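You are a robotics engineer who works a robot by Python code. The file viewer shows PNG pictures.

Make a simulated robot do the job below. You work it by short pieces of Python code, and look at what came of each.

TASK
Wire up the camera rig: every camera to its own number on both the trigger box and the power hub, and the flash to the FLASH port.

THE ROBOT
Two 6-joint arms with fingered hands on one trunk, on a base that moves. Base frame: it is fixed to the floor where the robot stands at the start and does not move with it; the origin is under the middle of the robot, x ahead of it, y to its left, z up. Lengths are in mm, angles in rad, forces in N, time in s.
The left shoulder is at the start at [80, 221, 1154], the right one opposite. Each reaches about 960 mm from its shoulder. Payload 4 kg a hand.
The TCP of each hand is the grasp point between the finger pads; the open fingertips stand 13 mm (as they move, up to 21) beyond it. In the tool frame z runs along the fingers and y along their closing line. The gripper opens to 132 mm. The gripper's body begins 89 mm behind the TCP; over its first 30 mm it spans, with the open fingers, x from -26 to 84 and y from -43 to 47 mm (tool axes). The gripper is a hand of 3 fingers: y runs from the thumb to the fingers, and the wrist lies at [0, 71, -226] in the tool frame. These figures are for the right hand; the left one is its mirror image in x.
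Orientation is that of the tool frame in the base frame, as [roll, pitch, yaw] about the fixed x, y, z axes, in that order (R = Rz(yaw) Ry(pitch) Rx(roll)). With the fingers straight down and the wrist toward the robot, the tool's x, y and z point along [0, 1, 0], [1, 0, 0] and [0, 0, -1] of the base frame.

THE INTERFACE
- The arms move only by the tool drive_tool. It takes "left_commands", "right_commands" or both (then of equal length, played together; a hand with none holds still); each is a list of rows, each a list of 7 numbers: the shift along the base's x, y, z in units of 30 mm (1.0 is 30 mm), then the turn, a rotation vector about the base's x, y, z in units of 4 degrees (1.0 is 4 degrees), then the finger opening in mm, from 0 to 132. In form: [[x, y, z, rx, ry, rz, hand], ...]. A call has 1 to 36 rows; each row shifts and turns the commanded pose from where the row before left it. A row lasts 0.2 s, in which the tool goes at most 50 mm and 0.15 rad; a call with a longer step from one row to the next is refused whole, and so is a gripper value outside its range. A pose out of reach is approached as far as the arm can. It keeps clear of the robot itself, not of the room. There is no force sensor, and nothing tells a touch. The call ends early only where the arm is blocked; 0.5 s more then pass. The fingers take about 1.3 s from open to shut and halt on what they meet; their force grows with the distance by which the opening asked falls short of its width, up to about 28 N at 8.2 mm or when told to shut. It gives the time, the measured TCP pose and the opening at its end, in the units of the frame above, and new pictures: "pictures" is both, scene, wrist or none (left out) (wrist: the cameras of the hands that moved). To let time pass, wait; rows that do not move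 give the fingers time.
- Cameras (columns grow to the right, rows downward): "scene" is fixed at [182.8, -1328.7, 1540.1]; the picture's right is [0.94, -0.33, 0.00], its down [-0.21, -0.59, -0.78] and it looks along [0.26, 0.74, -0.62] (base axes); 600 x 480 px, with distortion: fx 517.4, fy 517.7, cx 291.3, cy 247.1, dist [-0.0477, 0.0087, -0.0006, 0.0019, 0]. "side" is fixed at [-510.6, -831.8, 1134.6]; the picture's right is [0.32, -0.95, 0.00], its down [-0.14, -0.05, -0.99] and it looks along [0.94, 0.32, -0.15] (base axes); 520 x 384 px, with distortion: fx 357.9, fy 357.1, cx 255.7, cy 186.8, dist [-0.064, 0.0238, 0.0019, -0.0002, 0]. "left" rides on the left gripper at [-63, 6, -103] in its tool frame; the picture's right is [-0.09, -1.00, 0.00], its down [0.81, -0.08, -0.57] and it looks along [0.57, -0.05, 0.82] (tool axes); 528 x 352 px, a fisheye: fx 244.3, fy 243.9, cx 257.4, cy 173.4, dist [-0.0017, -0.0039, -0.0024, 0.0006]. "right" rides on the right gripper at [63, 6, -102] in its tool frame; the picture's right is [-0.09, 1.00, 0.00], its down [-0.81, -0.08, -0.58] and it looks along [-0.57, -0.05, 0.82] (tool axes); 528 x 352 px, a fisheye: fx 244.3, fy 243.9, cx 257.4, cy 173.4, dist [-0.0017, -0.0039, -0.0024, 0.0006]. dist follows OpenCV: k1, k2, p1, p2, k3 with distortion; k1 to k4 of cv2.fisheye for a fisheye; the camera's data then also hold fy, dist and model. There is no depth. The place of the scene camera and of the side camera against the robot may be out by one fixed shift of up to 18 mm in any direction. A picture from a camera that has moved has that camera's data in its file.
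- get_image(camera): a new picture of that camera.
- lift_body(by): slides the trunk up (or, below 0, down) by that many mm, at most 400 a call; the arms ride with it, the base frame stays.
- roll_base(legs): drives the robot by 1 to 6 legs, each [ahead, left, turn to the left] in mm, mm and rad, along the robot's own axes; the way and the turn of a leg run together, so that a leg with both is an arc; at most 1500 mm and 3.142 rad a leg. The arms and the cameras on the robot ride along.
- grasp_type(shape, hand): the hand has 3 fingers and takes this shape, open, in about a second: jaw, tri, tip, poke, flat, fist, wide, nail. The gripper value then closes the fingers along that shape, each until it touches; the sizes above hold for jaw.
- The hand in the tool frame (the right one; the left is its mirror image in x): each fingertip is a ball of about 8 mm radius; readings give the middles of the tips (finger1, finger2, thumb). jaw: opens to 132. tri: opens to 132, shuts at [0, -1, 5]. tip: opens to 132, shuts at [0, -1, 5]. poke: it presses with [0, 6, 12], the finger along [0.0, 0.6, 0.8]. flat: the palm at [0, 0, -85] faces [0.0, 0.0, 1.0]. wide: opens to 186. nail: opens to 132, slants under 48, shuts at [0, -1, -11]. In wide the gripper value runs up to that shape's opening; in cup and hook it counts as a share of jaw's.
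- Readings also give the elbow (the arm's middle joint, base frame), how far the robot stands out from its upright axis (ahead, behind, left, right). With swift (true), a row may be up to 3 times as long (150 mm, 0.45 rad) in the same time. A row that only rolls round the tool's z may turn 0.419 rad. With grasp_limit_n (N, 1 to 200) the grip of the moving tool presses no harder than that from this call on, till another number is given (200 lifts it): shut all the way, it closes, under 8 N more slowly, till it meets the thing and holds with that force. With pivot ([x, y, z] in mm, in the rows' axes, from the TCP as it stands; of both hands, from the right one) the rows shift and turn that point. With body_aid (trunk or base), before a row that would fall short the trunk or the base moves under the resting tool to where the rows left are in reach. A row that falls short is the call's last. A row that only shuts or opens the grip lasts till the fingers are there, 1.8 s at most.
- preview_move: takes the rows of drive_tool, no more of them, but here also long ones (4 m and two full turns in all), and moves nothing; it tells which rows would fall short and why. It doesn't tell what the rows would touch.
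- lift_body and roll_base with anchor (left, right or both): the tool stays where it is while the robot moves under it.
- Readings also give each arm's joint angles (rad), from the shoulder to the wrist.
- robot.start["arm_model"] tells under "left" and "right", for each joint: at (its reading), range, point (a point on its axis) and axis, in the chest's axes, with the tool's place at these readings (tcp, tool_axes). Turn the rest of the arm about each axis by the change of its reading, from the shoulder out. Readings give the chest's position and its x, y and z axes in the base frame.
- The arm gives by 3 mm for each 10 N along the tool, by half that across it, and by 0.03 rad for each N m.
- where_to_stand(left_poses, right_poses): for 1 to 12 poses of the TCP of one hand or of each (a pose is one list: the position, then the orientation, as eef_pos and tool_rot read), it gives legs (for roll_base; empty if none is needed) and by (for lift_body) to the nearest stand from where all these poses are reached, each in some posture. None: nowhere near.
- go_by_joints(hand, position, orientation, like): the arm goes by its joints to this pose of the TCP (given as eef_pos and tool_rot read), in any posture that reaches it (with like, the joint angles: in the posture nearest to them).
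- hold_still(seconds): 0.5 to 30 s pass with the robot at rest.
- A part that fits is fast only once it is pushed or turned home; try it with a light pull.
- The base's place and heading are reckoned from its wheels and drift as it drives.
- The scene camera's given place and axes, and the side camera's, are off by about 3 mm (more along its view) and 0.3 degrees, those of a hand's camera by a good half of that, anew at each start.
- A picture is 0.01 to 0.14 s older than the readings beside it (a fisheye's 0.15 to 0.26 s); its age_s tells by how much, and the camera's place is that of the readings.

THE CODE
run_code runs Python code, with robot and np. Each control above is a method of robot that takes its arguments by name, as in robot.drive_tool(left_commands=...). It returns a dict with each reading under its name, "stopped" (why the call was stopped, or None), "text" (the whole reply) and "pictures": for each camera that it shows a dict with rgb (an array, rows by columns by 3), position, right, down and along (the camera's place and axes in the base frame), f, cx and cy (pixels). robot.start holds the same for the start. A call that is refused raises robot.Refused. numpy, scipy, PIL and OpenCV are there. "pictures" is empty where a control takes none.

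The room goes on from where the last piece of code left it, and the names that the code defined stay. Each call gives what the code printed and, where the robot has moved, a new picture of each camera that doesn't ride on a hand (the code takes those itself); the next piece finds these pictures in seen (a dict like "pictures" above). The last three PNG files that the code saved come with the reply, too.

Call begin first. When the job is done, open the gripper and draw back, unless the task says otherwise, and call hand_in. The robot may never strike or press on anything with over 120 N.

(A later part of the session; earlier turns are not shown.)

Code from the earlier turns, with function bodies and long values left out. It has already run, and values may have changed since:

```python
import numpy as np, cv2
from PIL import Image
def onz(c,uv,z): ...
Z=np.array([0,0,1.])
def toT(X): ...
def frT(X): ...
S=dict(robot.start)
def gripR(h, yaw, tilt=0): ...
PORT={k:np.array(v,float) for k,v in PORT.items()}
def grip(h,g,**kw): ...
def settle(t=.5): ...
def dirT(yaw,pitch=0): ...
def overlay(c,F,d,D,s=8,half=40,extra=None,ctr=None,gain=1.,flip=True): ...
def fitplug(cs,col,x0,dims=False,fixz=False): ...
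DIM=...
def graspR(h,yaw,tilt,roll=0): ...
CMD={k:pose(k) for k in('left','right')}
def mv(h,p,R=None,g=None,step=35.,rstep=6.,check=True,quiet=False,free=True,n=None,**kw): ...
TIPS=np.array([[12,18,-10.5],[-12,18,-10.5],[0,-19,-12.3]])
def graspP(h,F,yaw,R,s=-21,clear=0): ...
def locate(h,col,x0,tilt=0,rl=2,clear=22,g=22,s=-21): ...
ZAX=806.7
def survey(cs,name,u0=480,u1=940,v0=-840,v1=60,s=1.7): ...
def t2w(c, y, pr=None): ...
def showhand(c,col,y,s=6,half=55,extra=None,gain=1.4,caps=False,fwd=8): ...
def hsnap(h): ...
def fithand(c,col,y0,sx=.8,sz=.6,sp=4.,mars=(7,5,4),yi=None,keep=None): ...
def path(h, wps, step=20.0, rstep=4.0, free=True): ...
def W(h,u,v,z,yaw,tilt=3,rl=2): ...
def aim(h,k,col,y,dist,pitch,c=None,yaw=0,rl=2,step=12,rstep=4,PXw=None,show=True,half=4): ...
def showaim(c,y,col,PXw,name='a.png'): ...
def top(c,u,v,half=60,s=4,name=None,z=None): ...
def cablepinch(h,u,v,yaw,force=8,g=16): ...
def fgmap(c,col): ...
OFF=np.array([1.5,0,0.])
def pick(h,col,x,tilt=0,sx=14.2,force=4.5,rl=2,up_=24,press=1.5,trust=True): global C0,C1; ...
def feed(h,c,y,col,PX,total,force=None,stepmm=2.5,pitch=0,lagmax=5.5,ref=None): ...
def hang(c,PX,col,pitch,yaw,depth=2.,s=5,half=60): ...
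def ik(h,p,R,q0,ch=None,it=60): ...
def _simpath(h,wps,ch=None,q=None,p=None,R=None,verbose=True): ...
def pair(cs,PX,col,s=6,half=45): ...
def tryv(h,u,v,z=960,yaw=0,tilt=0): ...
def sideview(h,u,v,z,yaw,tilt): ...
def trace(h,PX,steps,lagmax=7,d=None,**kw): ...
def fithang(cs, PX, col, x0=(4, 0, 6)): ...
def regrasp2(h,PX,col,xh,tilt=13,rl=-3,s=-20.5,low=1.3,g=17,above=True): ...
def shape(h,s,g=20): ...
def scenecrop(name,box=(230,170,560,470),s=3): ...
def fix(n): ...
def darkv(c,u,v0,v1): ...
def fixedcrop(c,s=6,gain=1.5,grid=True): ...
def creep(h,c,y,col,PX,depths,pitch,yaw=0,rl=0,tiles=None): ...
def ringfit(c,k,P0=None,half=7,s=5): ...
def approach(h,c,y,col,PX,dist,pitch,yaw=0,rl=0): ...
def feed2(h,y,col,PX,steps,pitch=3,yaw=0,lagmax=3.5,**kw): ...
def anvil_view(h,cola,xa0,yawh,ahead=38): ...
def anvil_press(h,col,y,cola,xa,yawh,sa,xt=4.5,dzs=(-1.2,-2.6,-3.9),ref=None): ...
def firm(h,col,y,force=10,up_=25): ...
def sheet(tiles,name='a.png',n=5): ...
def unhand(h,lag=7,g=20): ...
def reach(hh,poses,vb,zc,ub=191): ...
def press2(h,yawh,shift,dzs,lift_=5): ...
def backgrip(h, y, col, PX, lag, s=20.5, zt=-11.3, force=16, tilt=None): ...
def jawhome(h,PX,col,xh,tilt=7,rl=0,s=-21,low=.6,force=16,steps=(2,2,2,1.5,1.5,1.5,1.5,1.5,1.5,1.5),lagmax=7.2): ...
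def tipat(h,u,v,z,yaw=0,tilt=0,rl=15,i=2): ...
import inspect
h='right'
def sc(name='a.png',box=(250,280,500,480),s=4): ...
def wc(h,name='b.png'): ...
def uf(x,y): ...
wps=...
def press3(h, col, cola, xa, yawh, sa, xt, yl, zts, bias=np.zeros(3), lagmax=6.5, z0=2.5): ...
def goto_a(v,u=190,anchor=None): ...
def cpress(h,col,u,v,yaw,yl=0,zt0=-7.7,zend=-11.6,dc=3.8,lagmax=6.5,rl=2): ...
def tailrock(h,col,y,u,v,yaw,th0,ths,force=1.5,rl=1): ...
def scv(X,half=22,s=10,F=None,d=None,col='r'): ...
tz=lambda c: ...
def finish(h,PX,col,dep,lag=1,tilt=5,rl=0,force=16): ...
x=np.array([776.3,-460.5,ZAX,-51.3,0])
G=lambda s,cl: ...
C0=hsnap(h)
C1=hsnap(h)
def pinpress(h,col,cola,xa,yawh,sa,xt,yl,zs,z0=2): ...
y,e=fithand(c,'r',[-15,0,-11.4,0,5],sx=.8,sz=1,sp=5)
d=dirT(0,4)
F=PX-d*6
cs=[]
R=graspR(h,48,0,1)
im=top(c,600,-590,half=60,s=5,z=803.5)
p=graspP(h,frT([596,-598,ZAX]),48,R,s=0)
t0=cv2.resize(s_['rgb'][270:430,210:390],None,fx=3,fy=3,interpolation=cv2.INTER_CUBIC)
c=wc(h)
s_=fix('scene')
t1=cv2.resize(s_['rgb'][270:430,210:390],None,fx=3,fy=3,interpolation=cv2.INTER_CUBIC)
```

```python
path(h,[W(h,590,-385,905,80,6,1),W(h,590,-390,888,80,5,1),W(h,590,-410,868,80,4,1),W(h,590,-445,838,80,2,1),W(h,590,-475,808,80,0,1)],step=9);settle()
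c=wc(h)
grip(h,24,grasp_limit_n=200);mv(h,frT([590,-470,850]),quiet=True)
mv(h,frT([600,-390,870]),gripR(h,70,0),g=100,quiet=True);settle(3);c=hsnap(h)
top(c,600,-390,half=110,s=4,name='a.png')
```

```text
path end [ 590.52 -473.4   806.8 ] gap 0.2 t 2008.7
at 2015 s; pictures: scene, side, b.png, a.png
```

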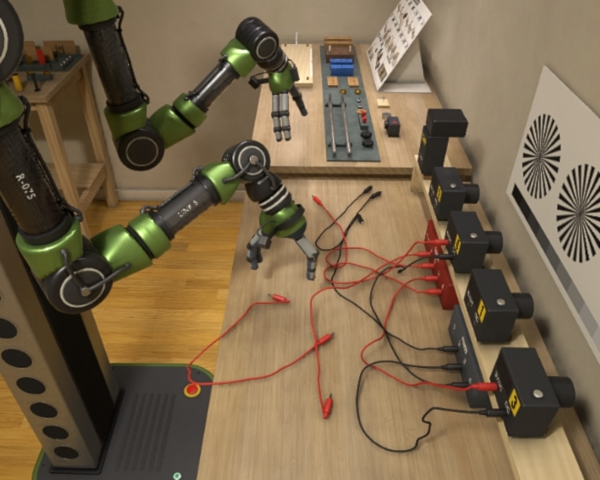

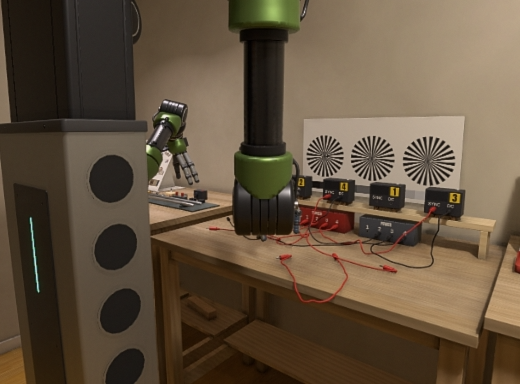

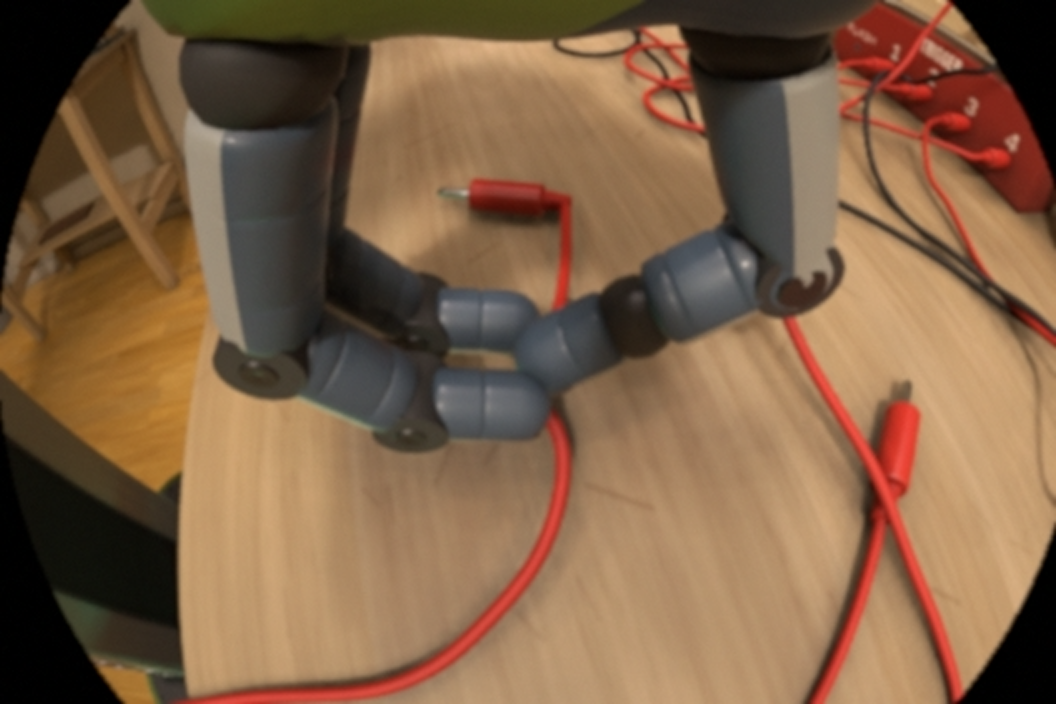

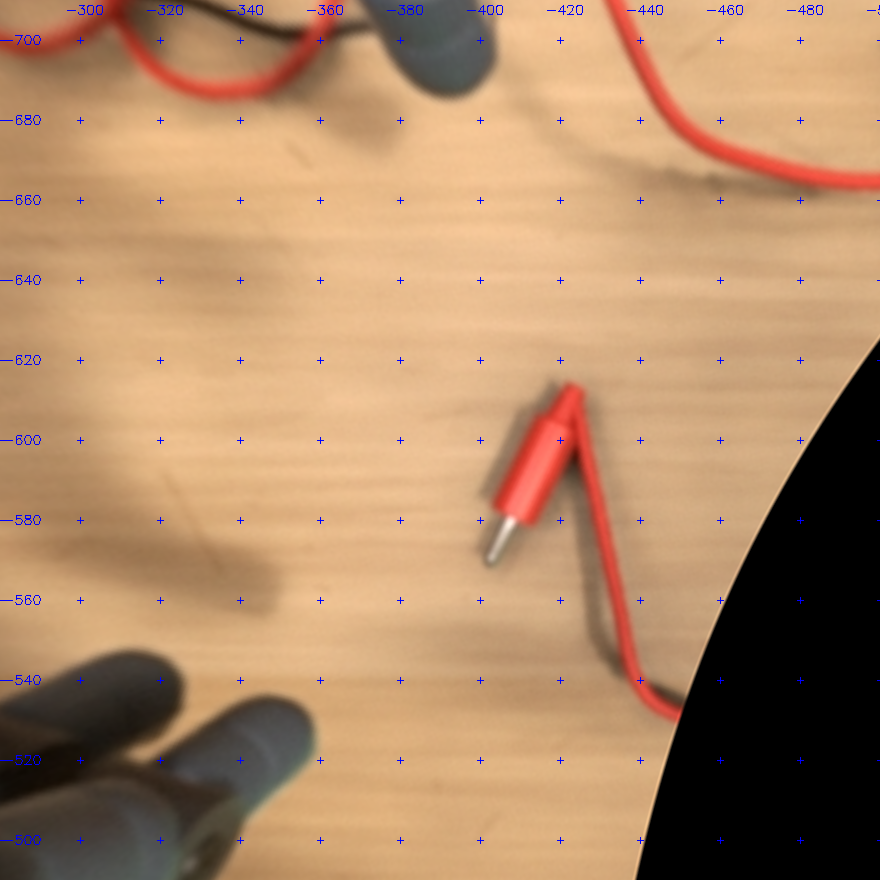

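```python
mv(h,frT([590,-370,880]),gripR(h,10,0),g=132,quiet=True)
if S[h+'_finger_gap']<125: grip(h,132)
c=hsnap(h);x,(F,d,D),e=fitplug([c],'r',[581,-408,807.1,154,0],fixz=True);print(x,e)
T=toT(F-d*36.5)
def arc(T,r,angs,z=811,yaw=10): return [tipat(h,T[0]+r*np.cos(np.radians(a)),T[1]+r*np.sin(np.radians(a)),z,yaw) for a in angs]
a0=x[3]+17
wps=arc(T,43,[a0],z=835)+arc(T,43,np.arange(a0,75,-12))
path(h,wps,step=6,free=False)
p,R=CMD[h];mv(h,p+Z*45,R,quiet=True);mv(h,frT([610,-390,870]),gripR(h,50,0),quiet=True);settle(2);c=hsnap(h)
top(c,600,-420,half=110,s=4,name='a.png')
```

```text
Traceback (most recent call last):
  File "code330", line 2, in <module>
    mv(h,frT([590,-370,880]),gripR(h,10,0),g=132,quiet=True)
    ~~^^^^^^^^^^^^^^^^^^^^^^^^^^^^^^^^^^^^^^^^^^^^^^^^^^^^^^
  File "code26", line 12, in mv
    if e>0.01: raise Exception('unreachable %s margin %.2f err %.3f q %s'%(h,w,e,q[JI]))
               ^^^^^^^^^^^^^^^^^^^^^^^^^^^^^^^^^^^^^^^^^^^^^^^^^^^^^^^^^^^^^^^^^^^^^^^^^
Exception: unreachable right margin 0.00 err 0.148 q [-0.71  0.15  1.68 -0.69 -2.01 -1.32]
at 2015 s; pictures: none, as the robot has not moved
```

```python
grip(h,132)
if S[h+'_finger_gap']<125: grip(h,132)
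c=hsnap(h);x,(F,d,D),e=fitplug([c],'r',[581,-408,807.1,154,0],fixz=True);print(x,e)
T=toT(F-d*36.5)
def arc(T,r,angs,z=811,yaw=10): return [tipat(h,T[0]+r*np.cos(np.radians(a)),T[1]+r*np.sin(np.radians(a)),z,yaw) for a in angs]
a0=x[3]+17
wps=arc(T,43,[a0],z=840,yaw=70)
mv(h,*wps[0],quiet=True)
path(h,arc(T,43,np.arange(a0,75,-12),yaw=70),step=6,free=False)
p,R=CMD[h];mv(h,p+Z*45,R,quiet=True);mv(h,frT([610,-390,870]),gripR(h,60,0),quiet=True);settle(2);c=hsnap(h)
top(c,600,-420,half=110,s=4,name='a.png')
```

```text
[ 579.76 -411.15  807.12  152.89   -0.08] 0.550045277734766
path end [ 548.17 -361.01  835.  ] gap 131.6 t 2026.2
at 2030 s; pictures: scene, side, a.png
```

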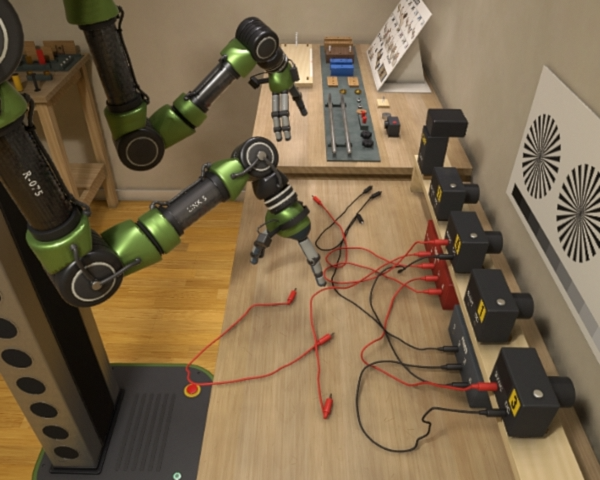

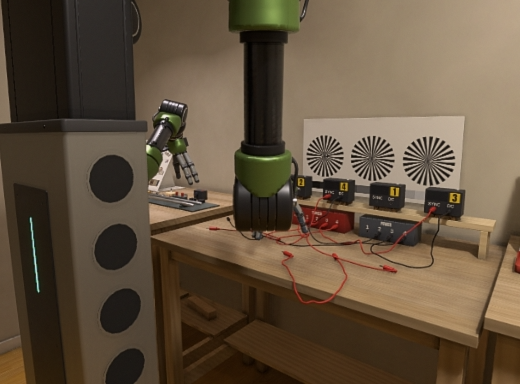

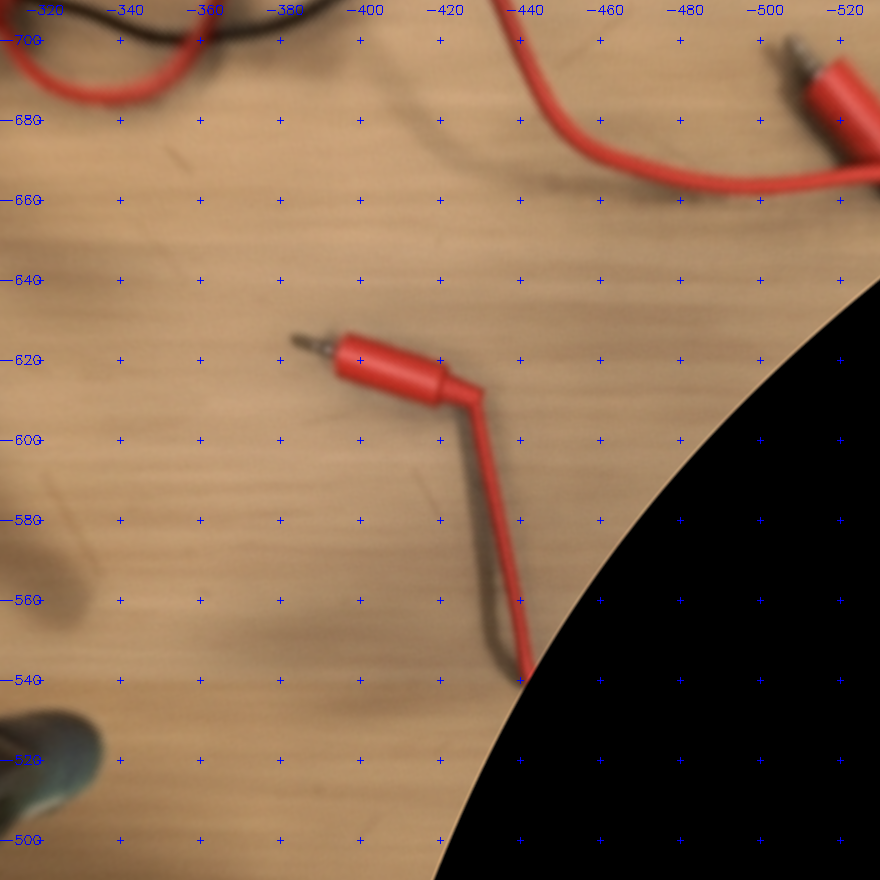

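```python
grip(h,18)
if S[h+'_finger_gap']>21: grip(h,18)
x,t=locate(h,'r',[621,-395,72],g=18,s=-15,clear=14)
x,t=locate(h,'r',[x[0],x[1],x[3]],g=18,s=-15,clear=14)
sheet([t],'b.png')
y=pick(h,'r',x,sx=14.0);REF=(C1,y)
sheet([fixedcrop(C0,s=4),fixedcrop(C1,s=4)])
```

```text
plug [ 622.18 -396.11  806.7    71.8     0.04] 0.39
plug [ 621.09 -396.11  806.7    71.95   -0.01] 0.42
right at [ 616.   -409.02  798.7 ] err [0.39 0.55 2.32] [-0.06 -0.36  0.02] gap 18.0 t 2037.5
[[12.2, 17.0, -10.2], [-11.8, 16.5, -9.7], [0.4, -17.8, -12.6]]
before closing [-15.06  -0.79  -7.68  -0.18   0.12] 0.40
path end [ 617.06 -408.73  798.4 ] gap 17.7 t 2038.4
before closing [-14.62  -0.31  -7.68  -0.15   0.06] 0.39
in hand [-13.84  -1.02  -8.03  -4.05  -2.07] 0.53 5.6
at 2041 s; pictures: scene, side, b.png, a.png
```

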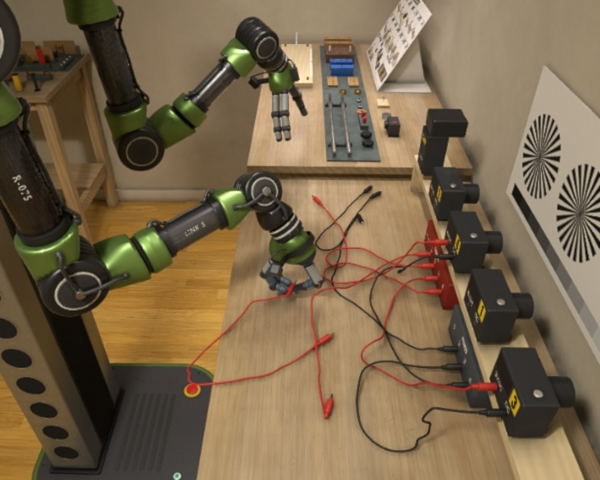

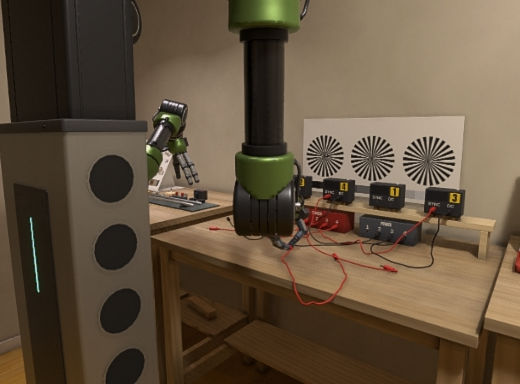

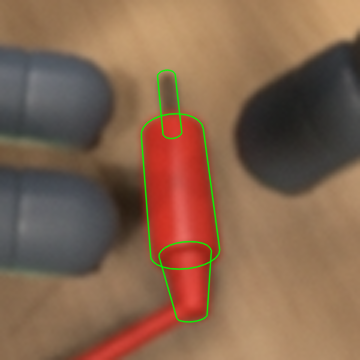

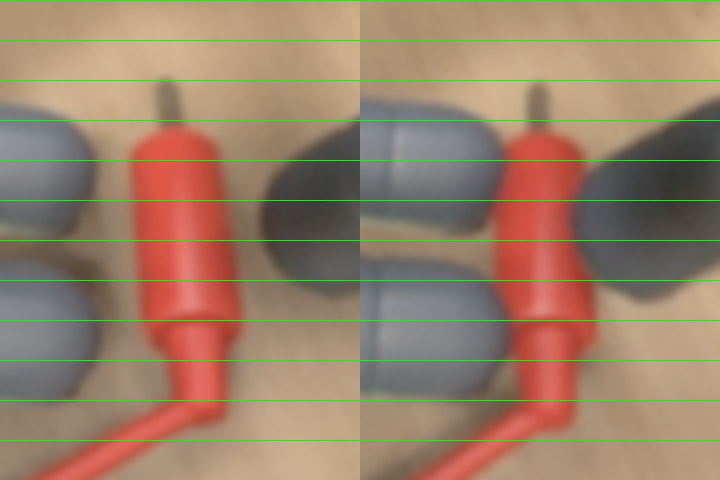

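```python
y=np.array([-14.,-.5,-7.3,-3,0]);REF=(C1,y)
mv(h,frT([650,-340,822]),graspR(h,60,0,1),step=8,rstep=3,quiet=True)
r=goto_a(-150,170,anchor='right');print(S[h+'_finger_gap'])
mv(h,frT([670,-300,828]),graspR(h,25,0,1),step=8,rstep=3,quiet=True)
r=goto_a(40,170,anchor='right');print(S[h+'_finger_gap'])
c=wc(h);sheet([fixedcrop(C1,s=4),fixedcrop(c,s=4)])
```

```text
base None [ 168.   -151.37] 0.030815154803447313 [ 649.54 -346.2   822.5 ] [621.86 243.57 990.4 ] 1399.3
5.6
base None [173.44  35.39] -0.5994384198404588 [ 669.09 -302.42  828.5 ] [625.56 431.27 990.4 ] 1400.2
5.6
at 2056 s; pictures: scene, side, b.png, a.png
```

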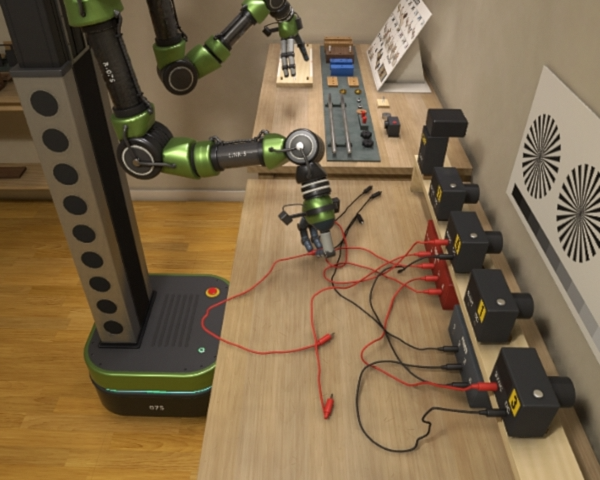

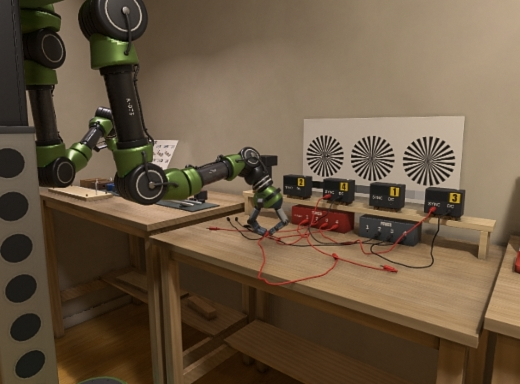

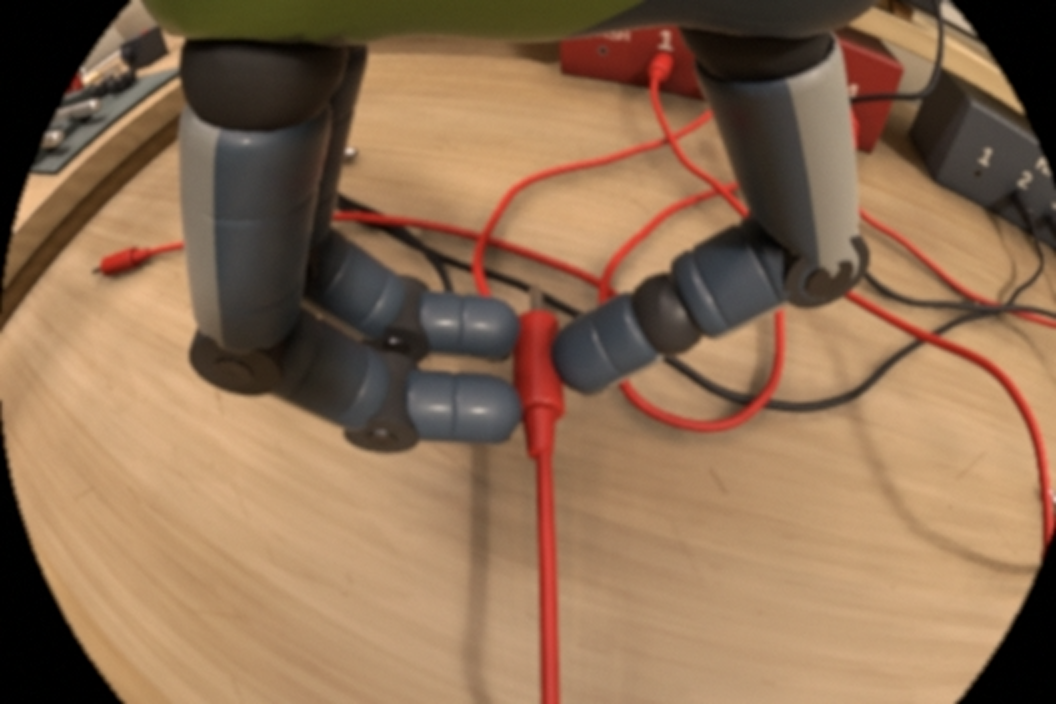

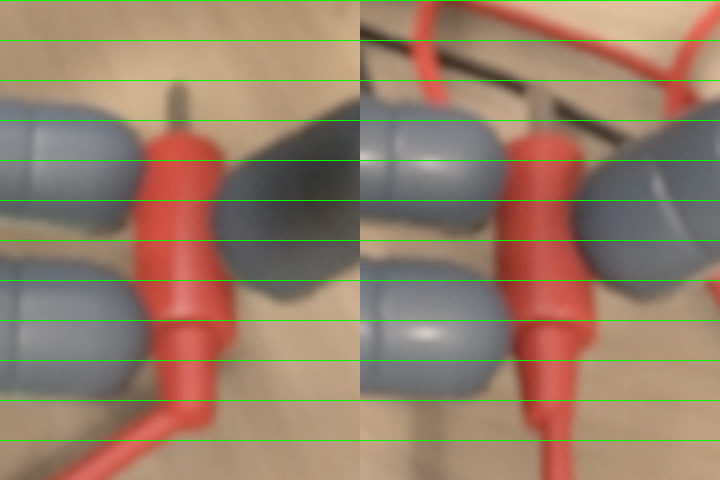

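```python
path(h,[W(h,740,-200,835,15,0,1)],step=10)
xa,t,c=anvil_view(h,'k',[789,-148,-78],12)
sheet([t,fixedcrop(c,s=4)]);c=wc(h)
```

```text
path end [ 741.32 -199.    834.  ] gap 5.6 t 2059.5
anvil [ 790.51 -134.7   806.62 -167.65    0.01] 0.63 gap 5.5
at 2062 s; pictures: scene, side, a.png, b.png
```

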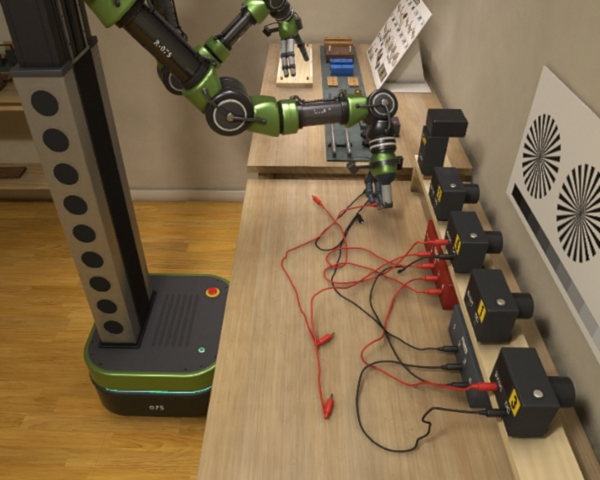

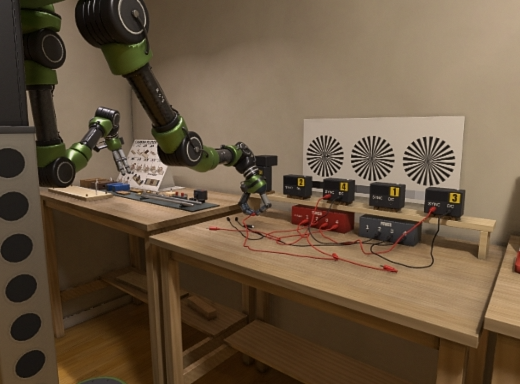

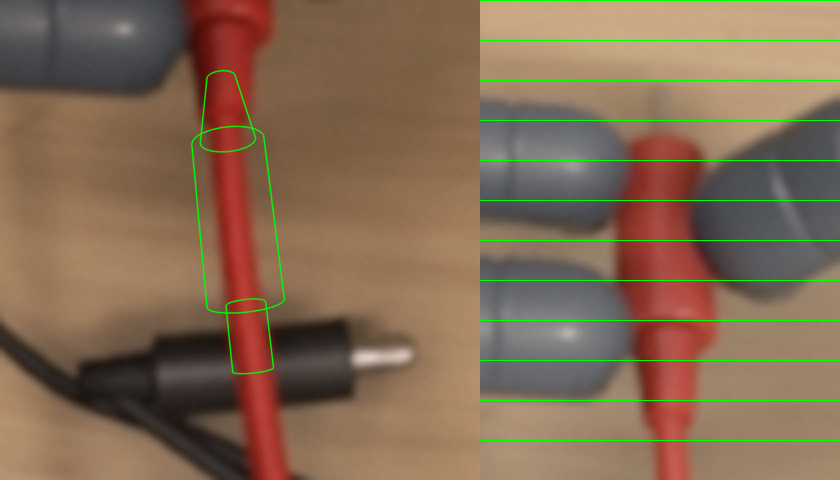

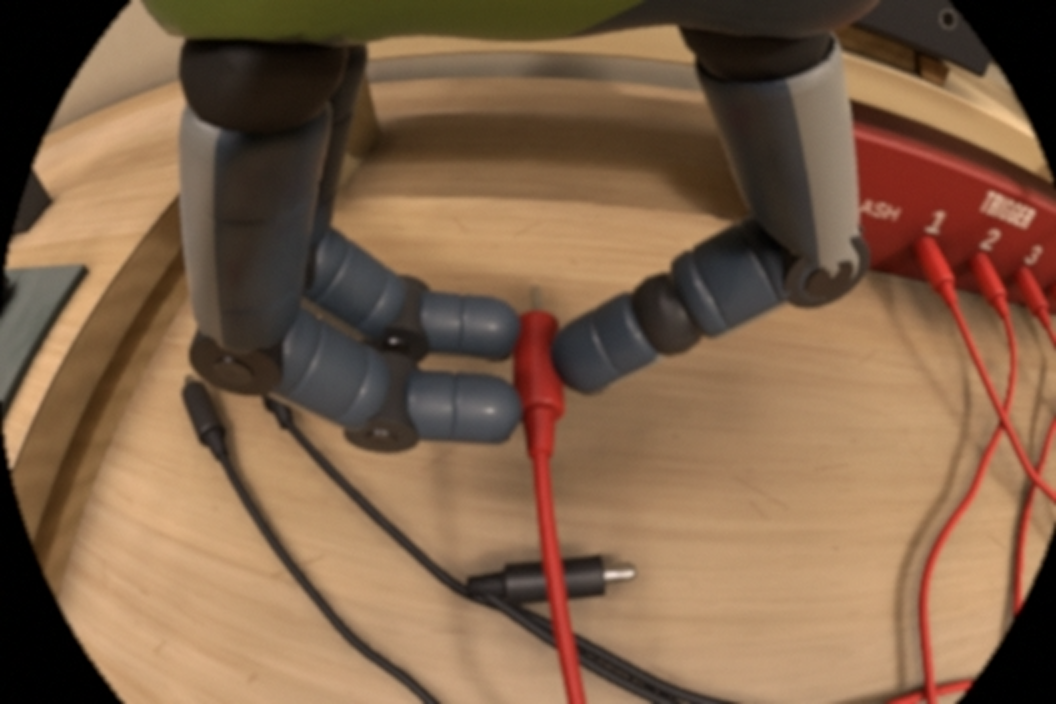

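```python
A_=toT(onz(c,uf(604,576.5),806.65));B_=toT(onz(c,uf(469,587),806.65));print(A_,B_,np.linalg.norm(A_-B_))
xa=np.array([A_[0],A_[1],806.65,np.degrees(np.arctan2(*(A_-B_)[[1,0]])),0]);print(xa)
t=overlay(c,frT(xa[:3]),dirT(xa[3]),DIM['k'],s=4,half=60)
tiles=press3(h,'r','k',xa,xa[3]+96,-3.5,2.2,-.3,(-7.2,-9.8))
sheet([t]+tiles[:1]+tiles[1:][-3:])
```

```text
[ 783.57 -150.01  806.65] [ 776.34 -114.26  806.65] 36.470083686127396
[ 783.57 -150.01  806.65  -78.56    0.  ]
path end [ 783.71 -145.24  813.1 ] gap 5.5 t 2064.0
  hover err [-1.28  0.1  -0.21]
  cmd -8.4 zt -6.4 6.6
  cmd -9.6 zt -7.7 7.0
  cmd -10.8 zt -8.0 7.1
  cmd -12.0 zt -8.2 7.3
  cmd -13.2 zt -9.4 7.9
  cmd -14.4 zt -11.5 7.8
at 2072 s; pictures: scene, side, a.png
```

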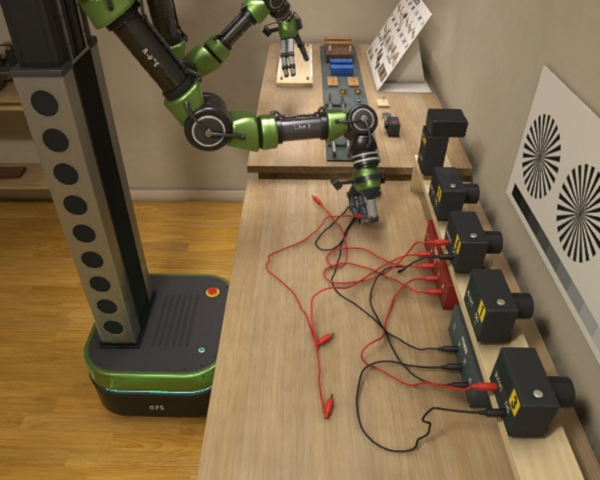

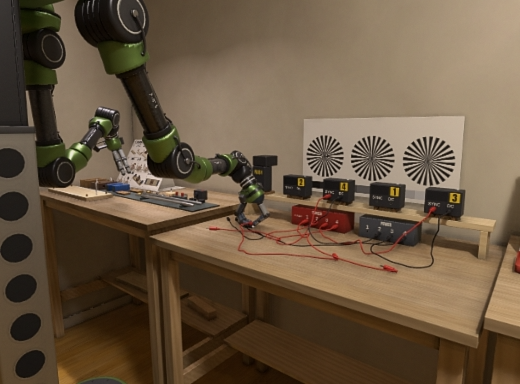

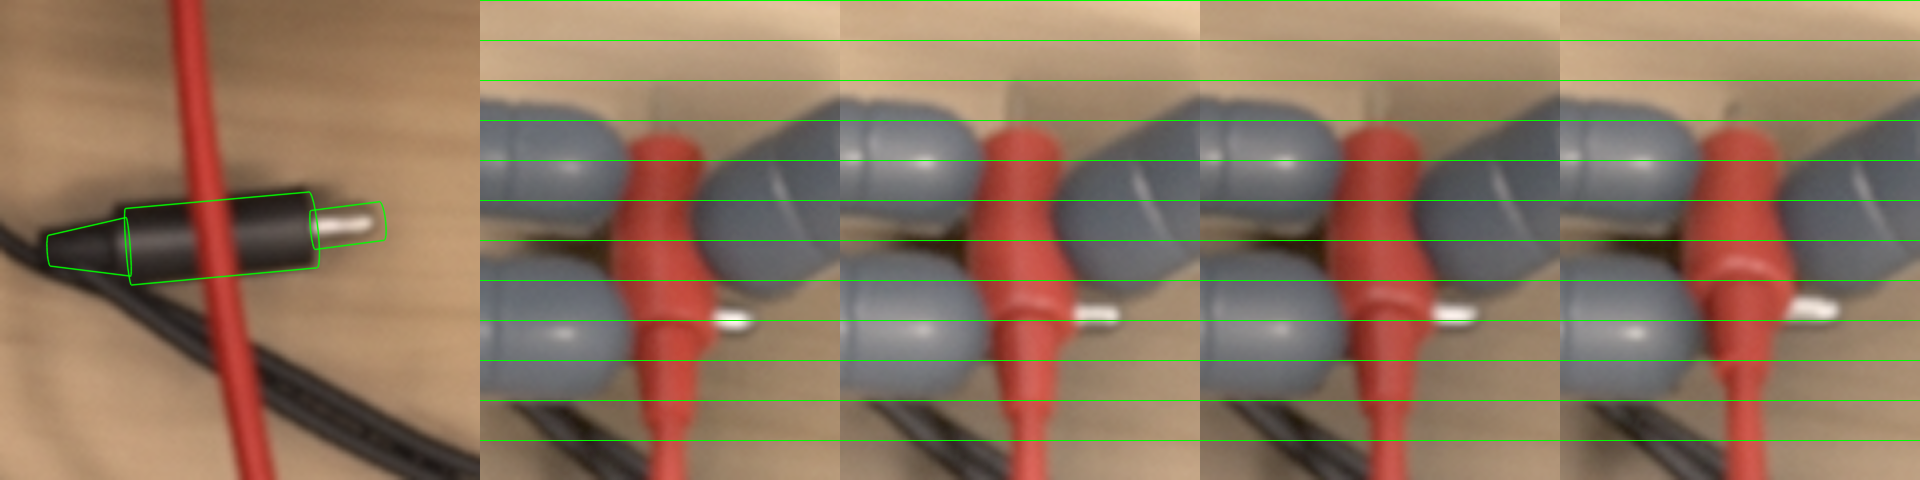

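```python
p0,R0=CMD[h];mv(h,p0+Z*1.5,R0,step=2,free=False,quiet=True);grip(h,0,grasp_limit_n=2.5);mv(h,p0+Z*14,R0,step=4,free=False,quiet=True)
tiles=pinpress(h,'r','k',xa,xa[3]+102,-4.5,-21.5,0,(-3.5,-6,-7.5,-9,-10))
sheet(tiles)
```

```text
path end [ 762.17 -153.87  812.7 ] gap 6.1 t 2076.6
  hover err [-1.37  1.56  0.83]
  cmd -6.0 zt -5.9 6.6
  cmd -7.5 zt -6.6 6.2
  cmd -9.0 zt -8.0 6.1
  cmd -10.0 zt -10.0 5.7
at 2082 s; pictures: scene, side, a.png
```

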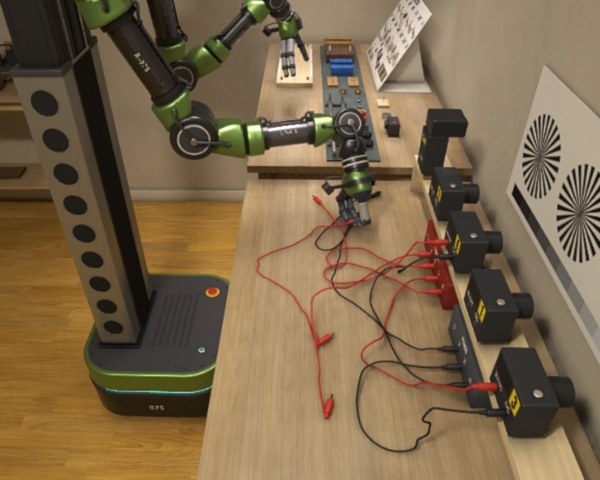

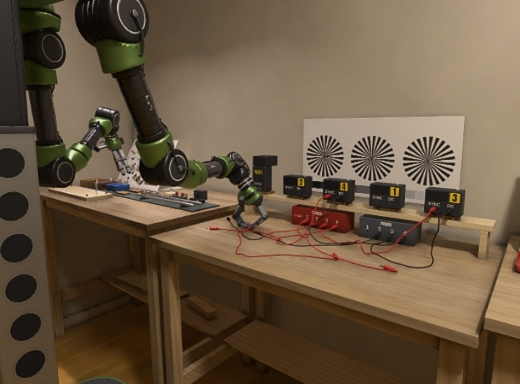

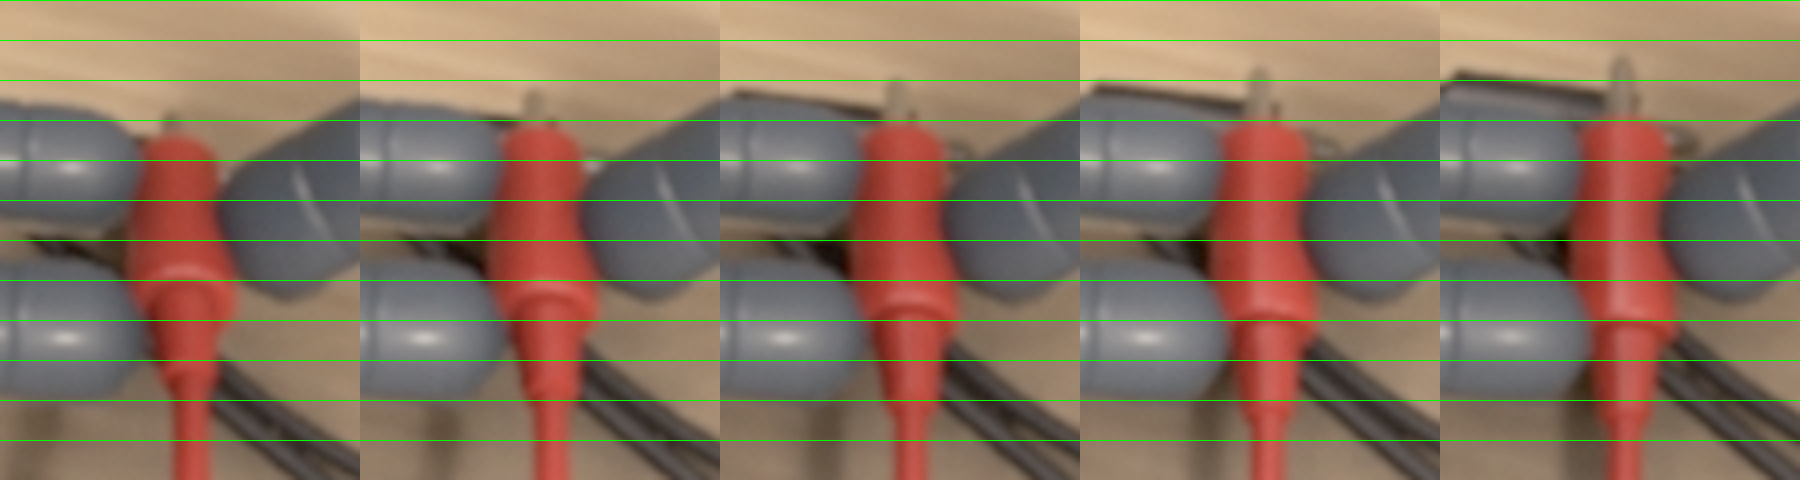

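```python
exec(inspect.getsource(press3).replace("lagmax=6.5,z0=2.5","lagmax=6.5,z0=2.5,st=1.2").replace("dz-=1.2","dz-=st"))
p0,R0=CMD[h];grip(h,0,grasp_limit_n=3);mv(h,p0+Z*12,R0,step=4,free=False,quiet=True)
A_=onz(hsnap(h),(0,0),806.65)
tiles=press3(h,'r','k',xa,xa[3]+96,-3.5,2.0,-.3,(-8.8,-10.4),st=.8)
sheet(tiles[:1]+tiles[1:][-4:])
```

```text
path end [ 783.69 -144.61  812.3 ] gap 6.0 t 2085.8
  hover err [-1.18  0.96  0.69]
  cmd -9.6 zt -7.7 6.0
  cmd -10.4 zt -8.1 6.2
  cmd -11.2 zt -8.2 6.3
  cmd -12.0 zt -8.4 6.4
  cmd -12.8 zt -9.1 6.9
  cmd -13.6 zt -10.2 6.9
  cmd -14.4 zt -10.5 6.9
at 2094 s; pictures: scene, side, a.png
```

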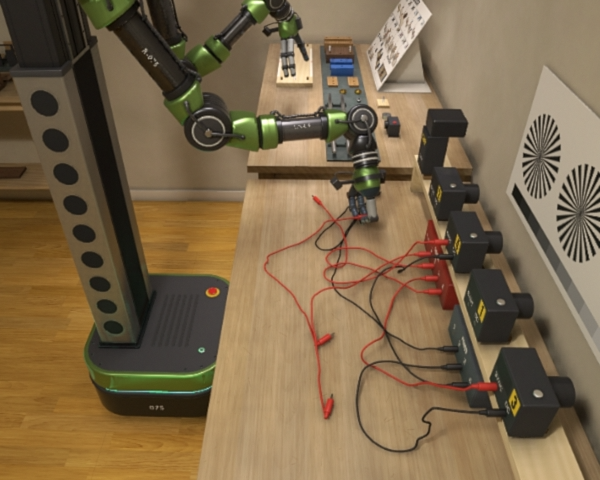

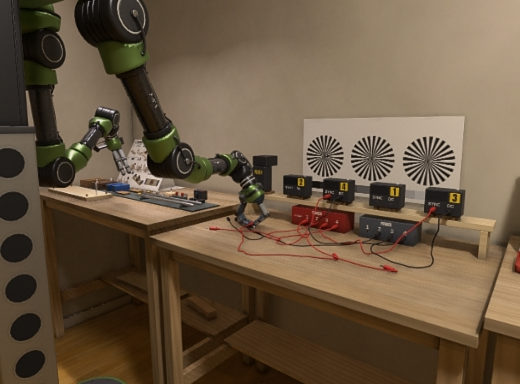

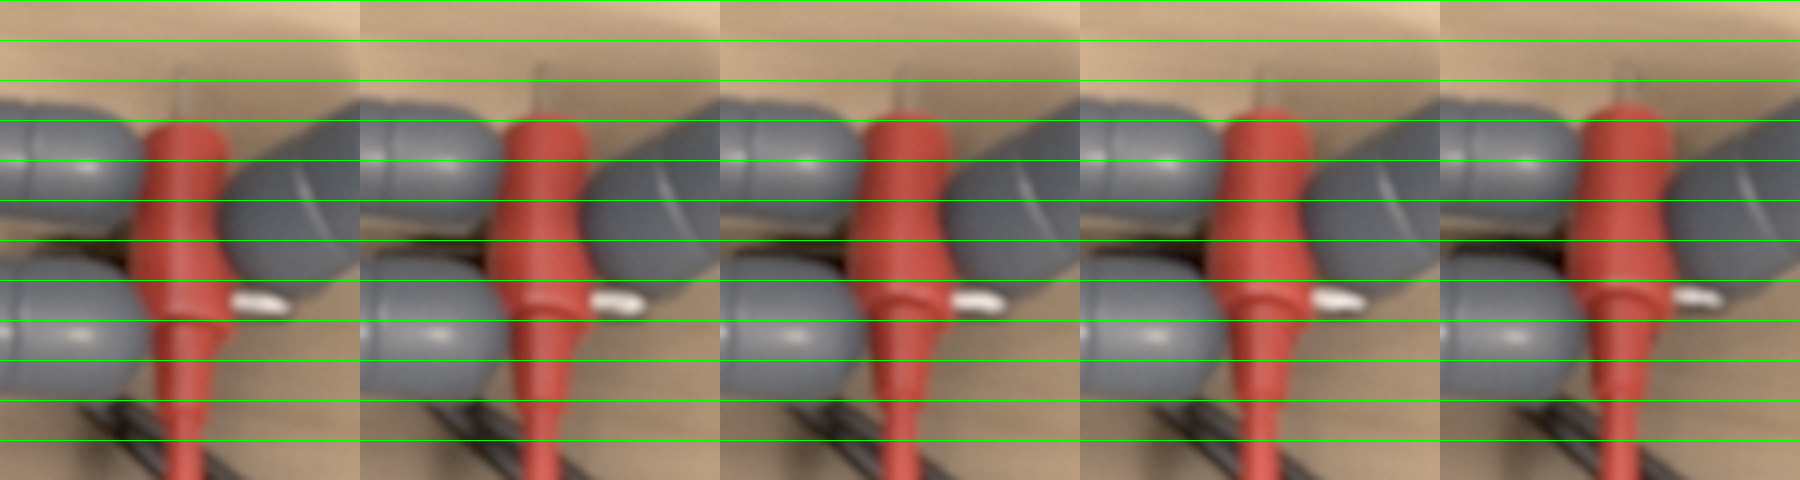

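```python
p0,R0=CMD[h];grip(h,0,grasp_limit_n=4);mv(h,p0+Z*2.5,R0,step=2,free=False,quiet=True);grip(h,0,grasp_limit_n=8)
mv(h,p0+Z*28,R0,step=6,quiet=True);mv(h,frT([815,-215,838]),graspR(h,5,6,0),step=10,quiet=True);settle();c=hsnap(h)
y,e=fithand(c,'r',[-15.5,0,-10,0,5],sx=.8,sz=1,sp=5);print(y,e,S[h+'_finger_gap'],S[h+'_fingertips']);F,d=t2w(c,y)
sheet([showhand(c,'r',y,s=4,half=60),fixedcrop(c,s=4),cv2.resize(scv(F-d*10),(480,480))]);c=wc(h)
print(reach('right',[(900,-252,814,0,7,0)],35,1400,173),reach('right',[(900,-252,814,0,7,0)],35,1360,173))
```

```text
[-15.67  -1.23  -9.11  -5.47   3.48] 0.20957603307320738 6.7 [[12.0, 11.6, -10.9], [-12.2, 11.0, -10.0], [0.3, -12.2, -12.0]]
[0.31] [0.61]
at 2100 s; pictures: scene, side, a.png, b.png
```

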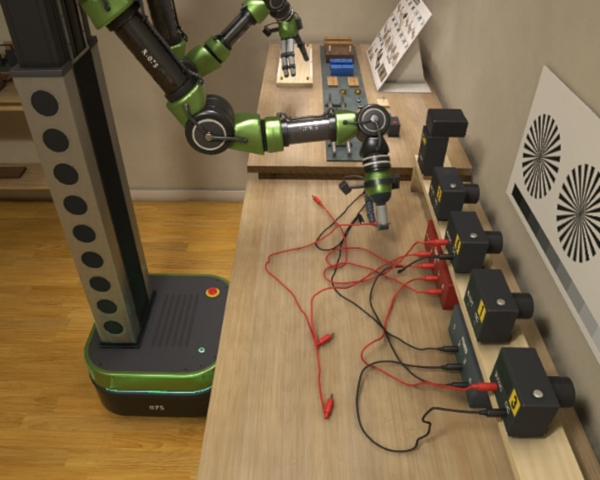

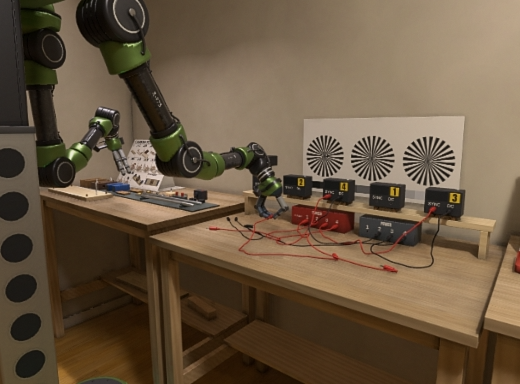

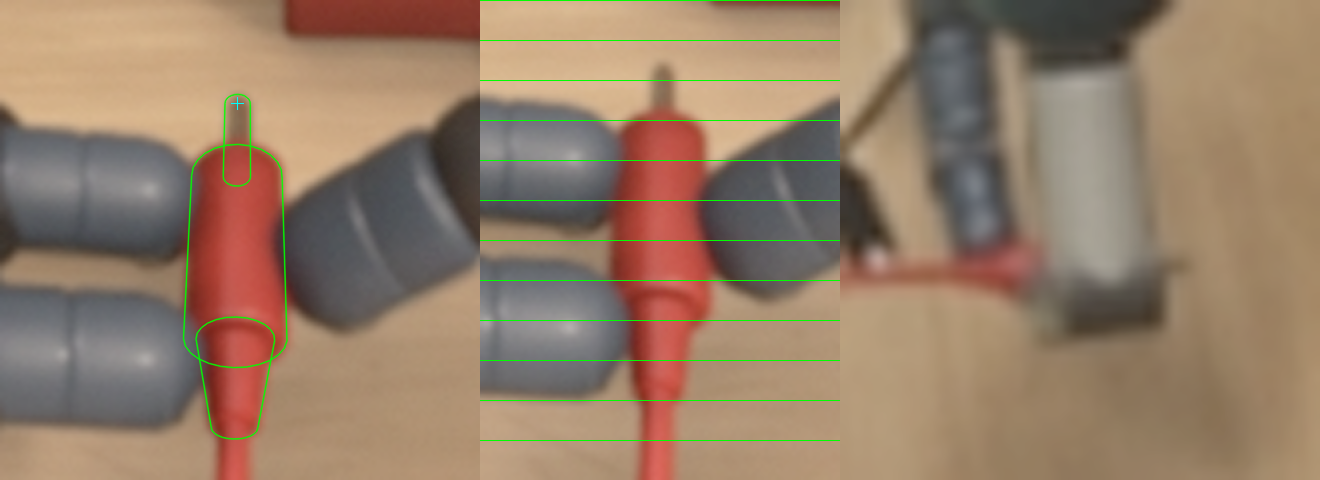

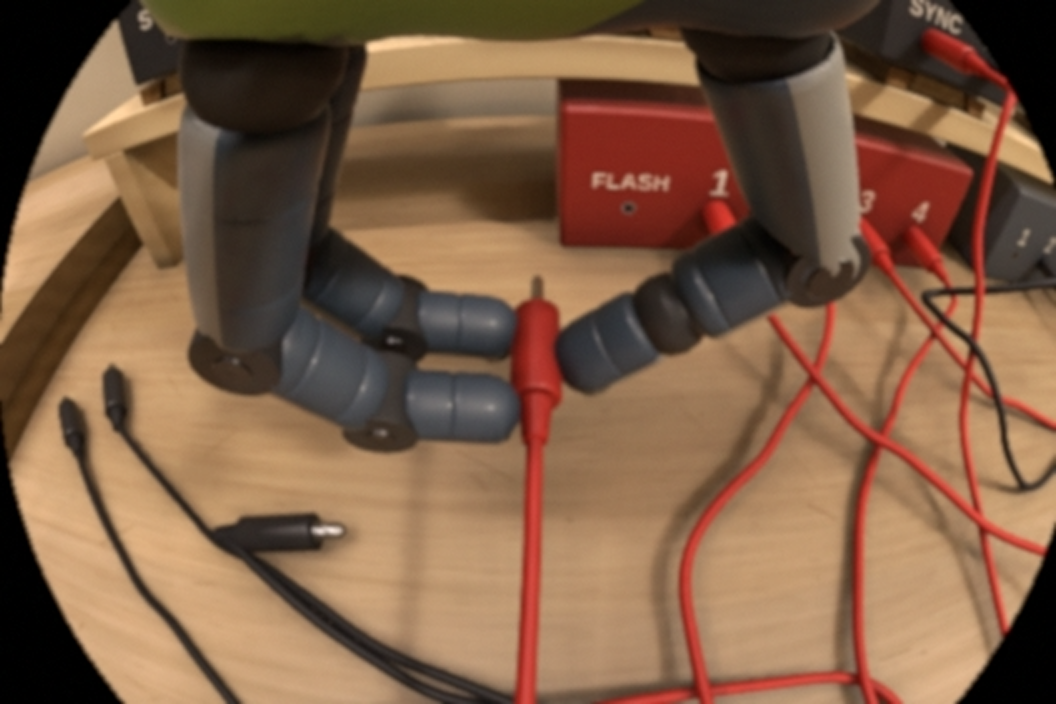

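```python
y=np.array([-15.5,-1.2,-9.4,-5.5,3.7]);REF=(c,y)
c,PX=aim(h,'TF','r',y,28,3,rl=0,half=8,step=8)
OFF[1]=toT(PX)[1]-PORT['TF'][1]
c,PX=aim(h,'TF','r',y,16,3,c=c,rl=0,PXw=PX,step=6)
c,PX=aim(h,'TF','r',y,8,3,c=c,rl=0,PXw=PX,step=4,half=3)
showaim(c,y,'r',PX)
```

```text
port TF [ 922.27 -255.85  824.98] score 0.93 shift [-0.45  0.59 -0.32]
  tip to port: along 28.6, left 1.3, up -0.0 gap 6.7
port TF [ 922.15 -255.46  825.11] score 0.86 shift [-0.3   0.39 -0.19]
  tip to port: along 14.3, left 0.3, up 0.1 gap 6.7
port TF [ 921.67 -256.02  824.94] score 0.89 shift [-0.6  -0.41 -0.36]
  tip to port: along 7.6, left 0.0, up 0.1 gap 6.7
at 2106 s; pictures: scene, side, a.png
```

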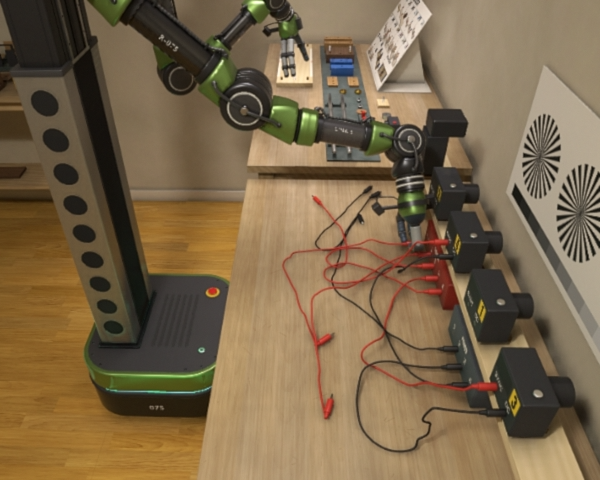

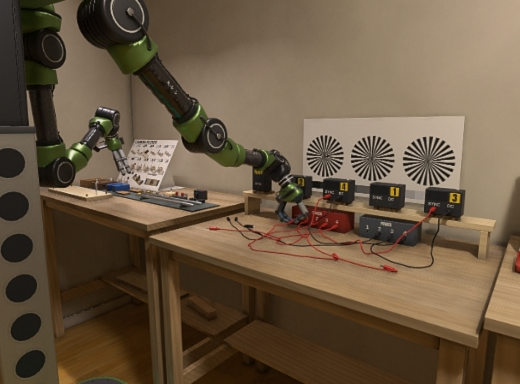

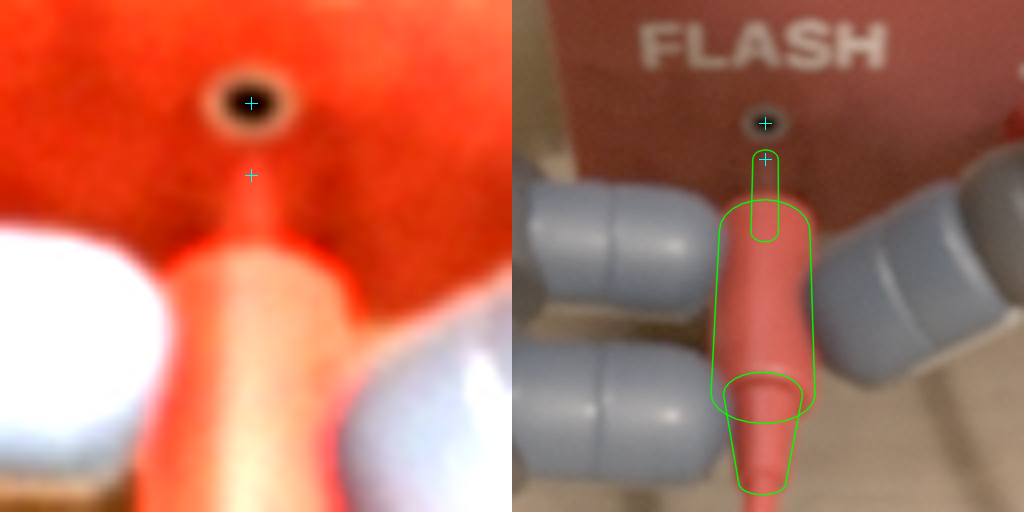

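```python
PX=frT([921.7,-255.8,825.3])
c,t0=approach(h,c,y,'r',PX,2.5,3)
c,tiles=feed2(h,y,'r',PX,[2,2,2,2,2,2],pitch=1,lagmax=2.8)
sheet([t0]+tiles,n=4)
```

```text
tip-port [-0.2  0.3 -0.1] lag [-1.4  0.8  0.6] gap 6.9
  tip-port [1.5 0.2 1.1] lag [-1.   0.9 -0.5] gap 6.9
  tip-port [2.6 0.3 0.3] lag [-0.1  0.8  0.3] gap 6.9
  tip-port [4.4 1.1 1.1] lag [ 0.1  0.  -0.5] gap 6.3
  tip-port [6.5 0.9 0.7] lag [-0.1  0.2 -0. ] gap 6.3
  tip-port [8.6 0.3 1.1] lag [-0.2  0.8 -0.4] gap 6.3
at 2116 s; pictures: scene, side, a.png
```

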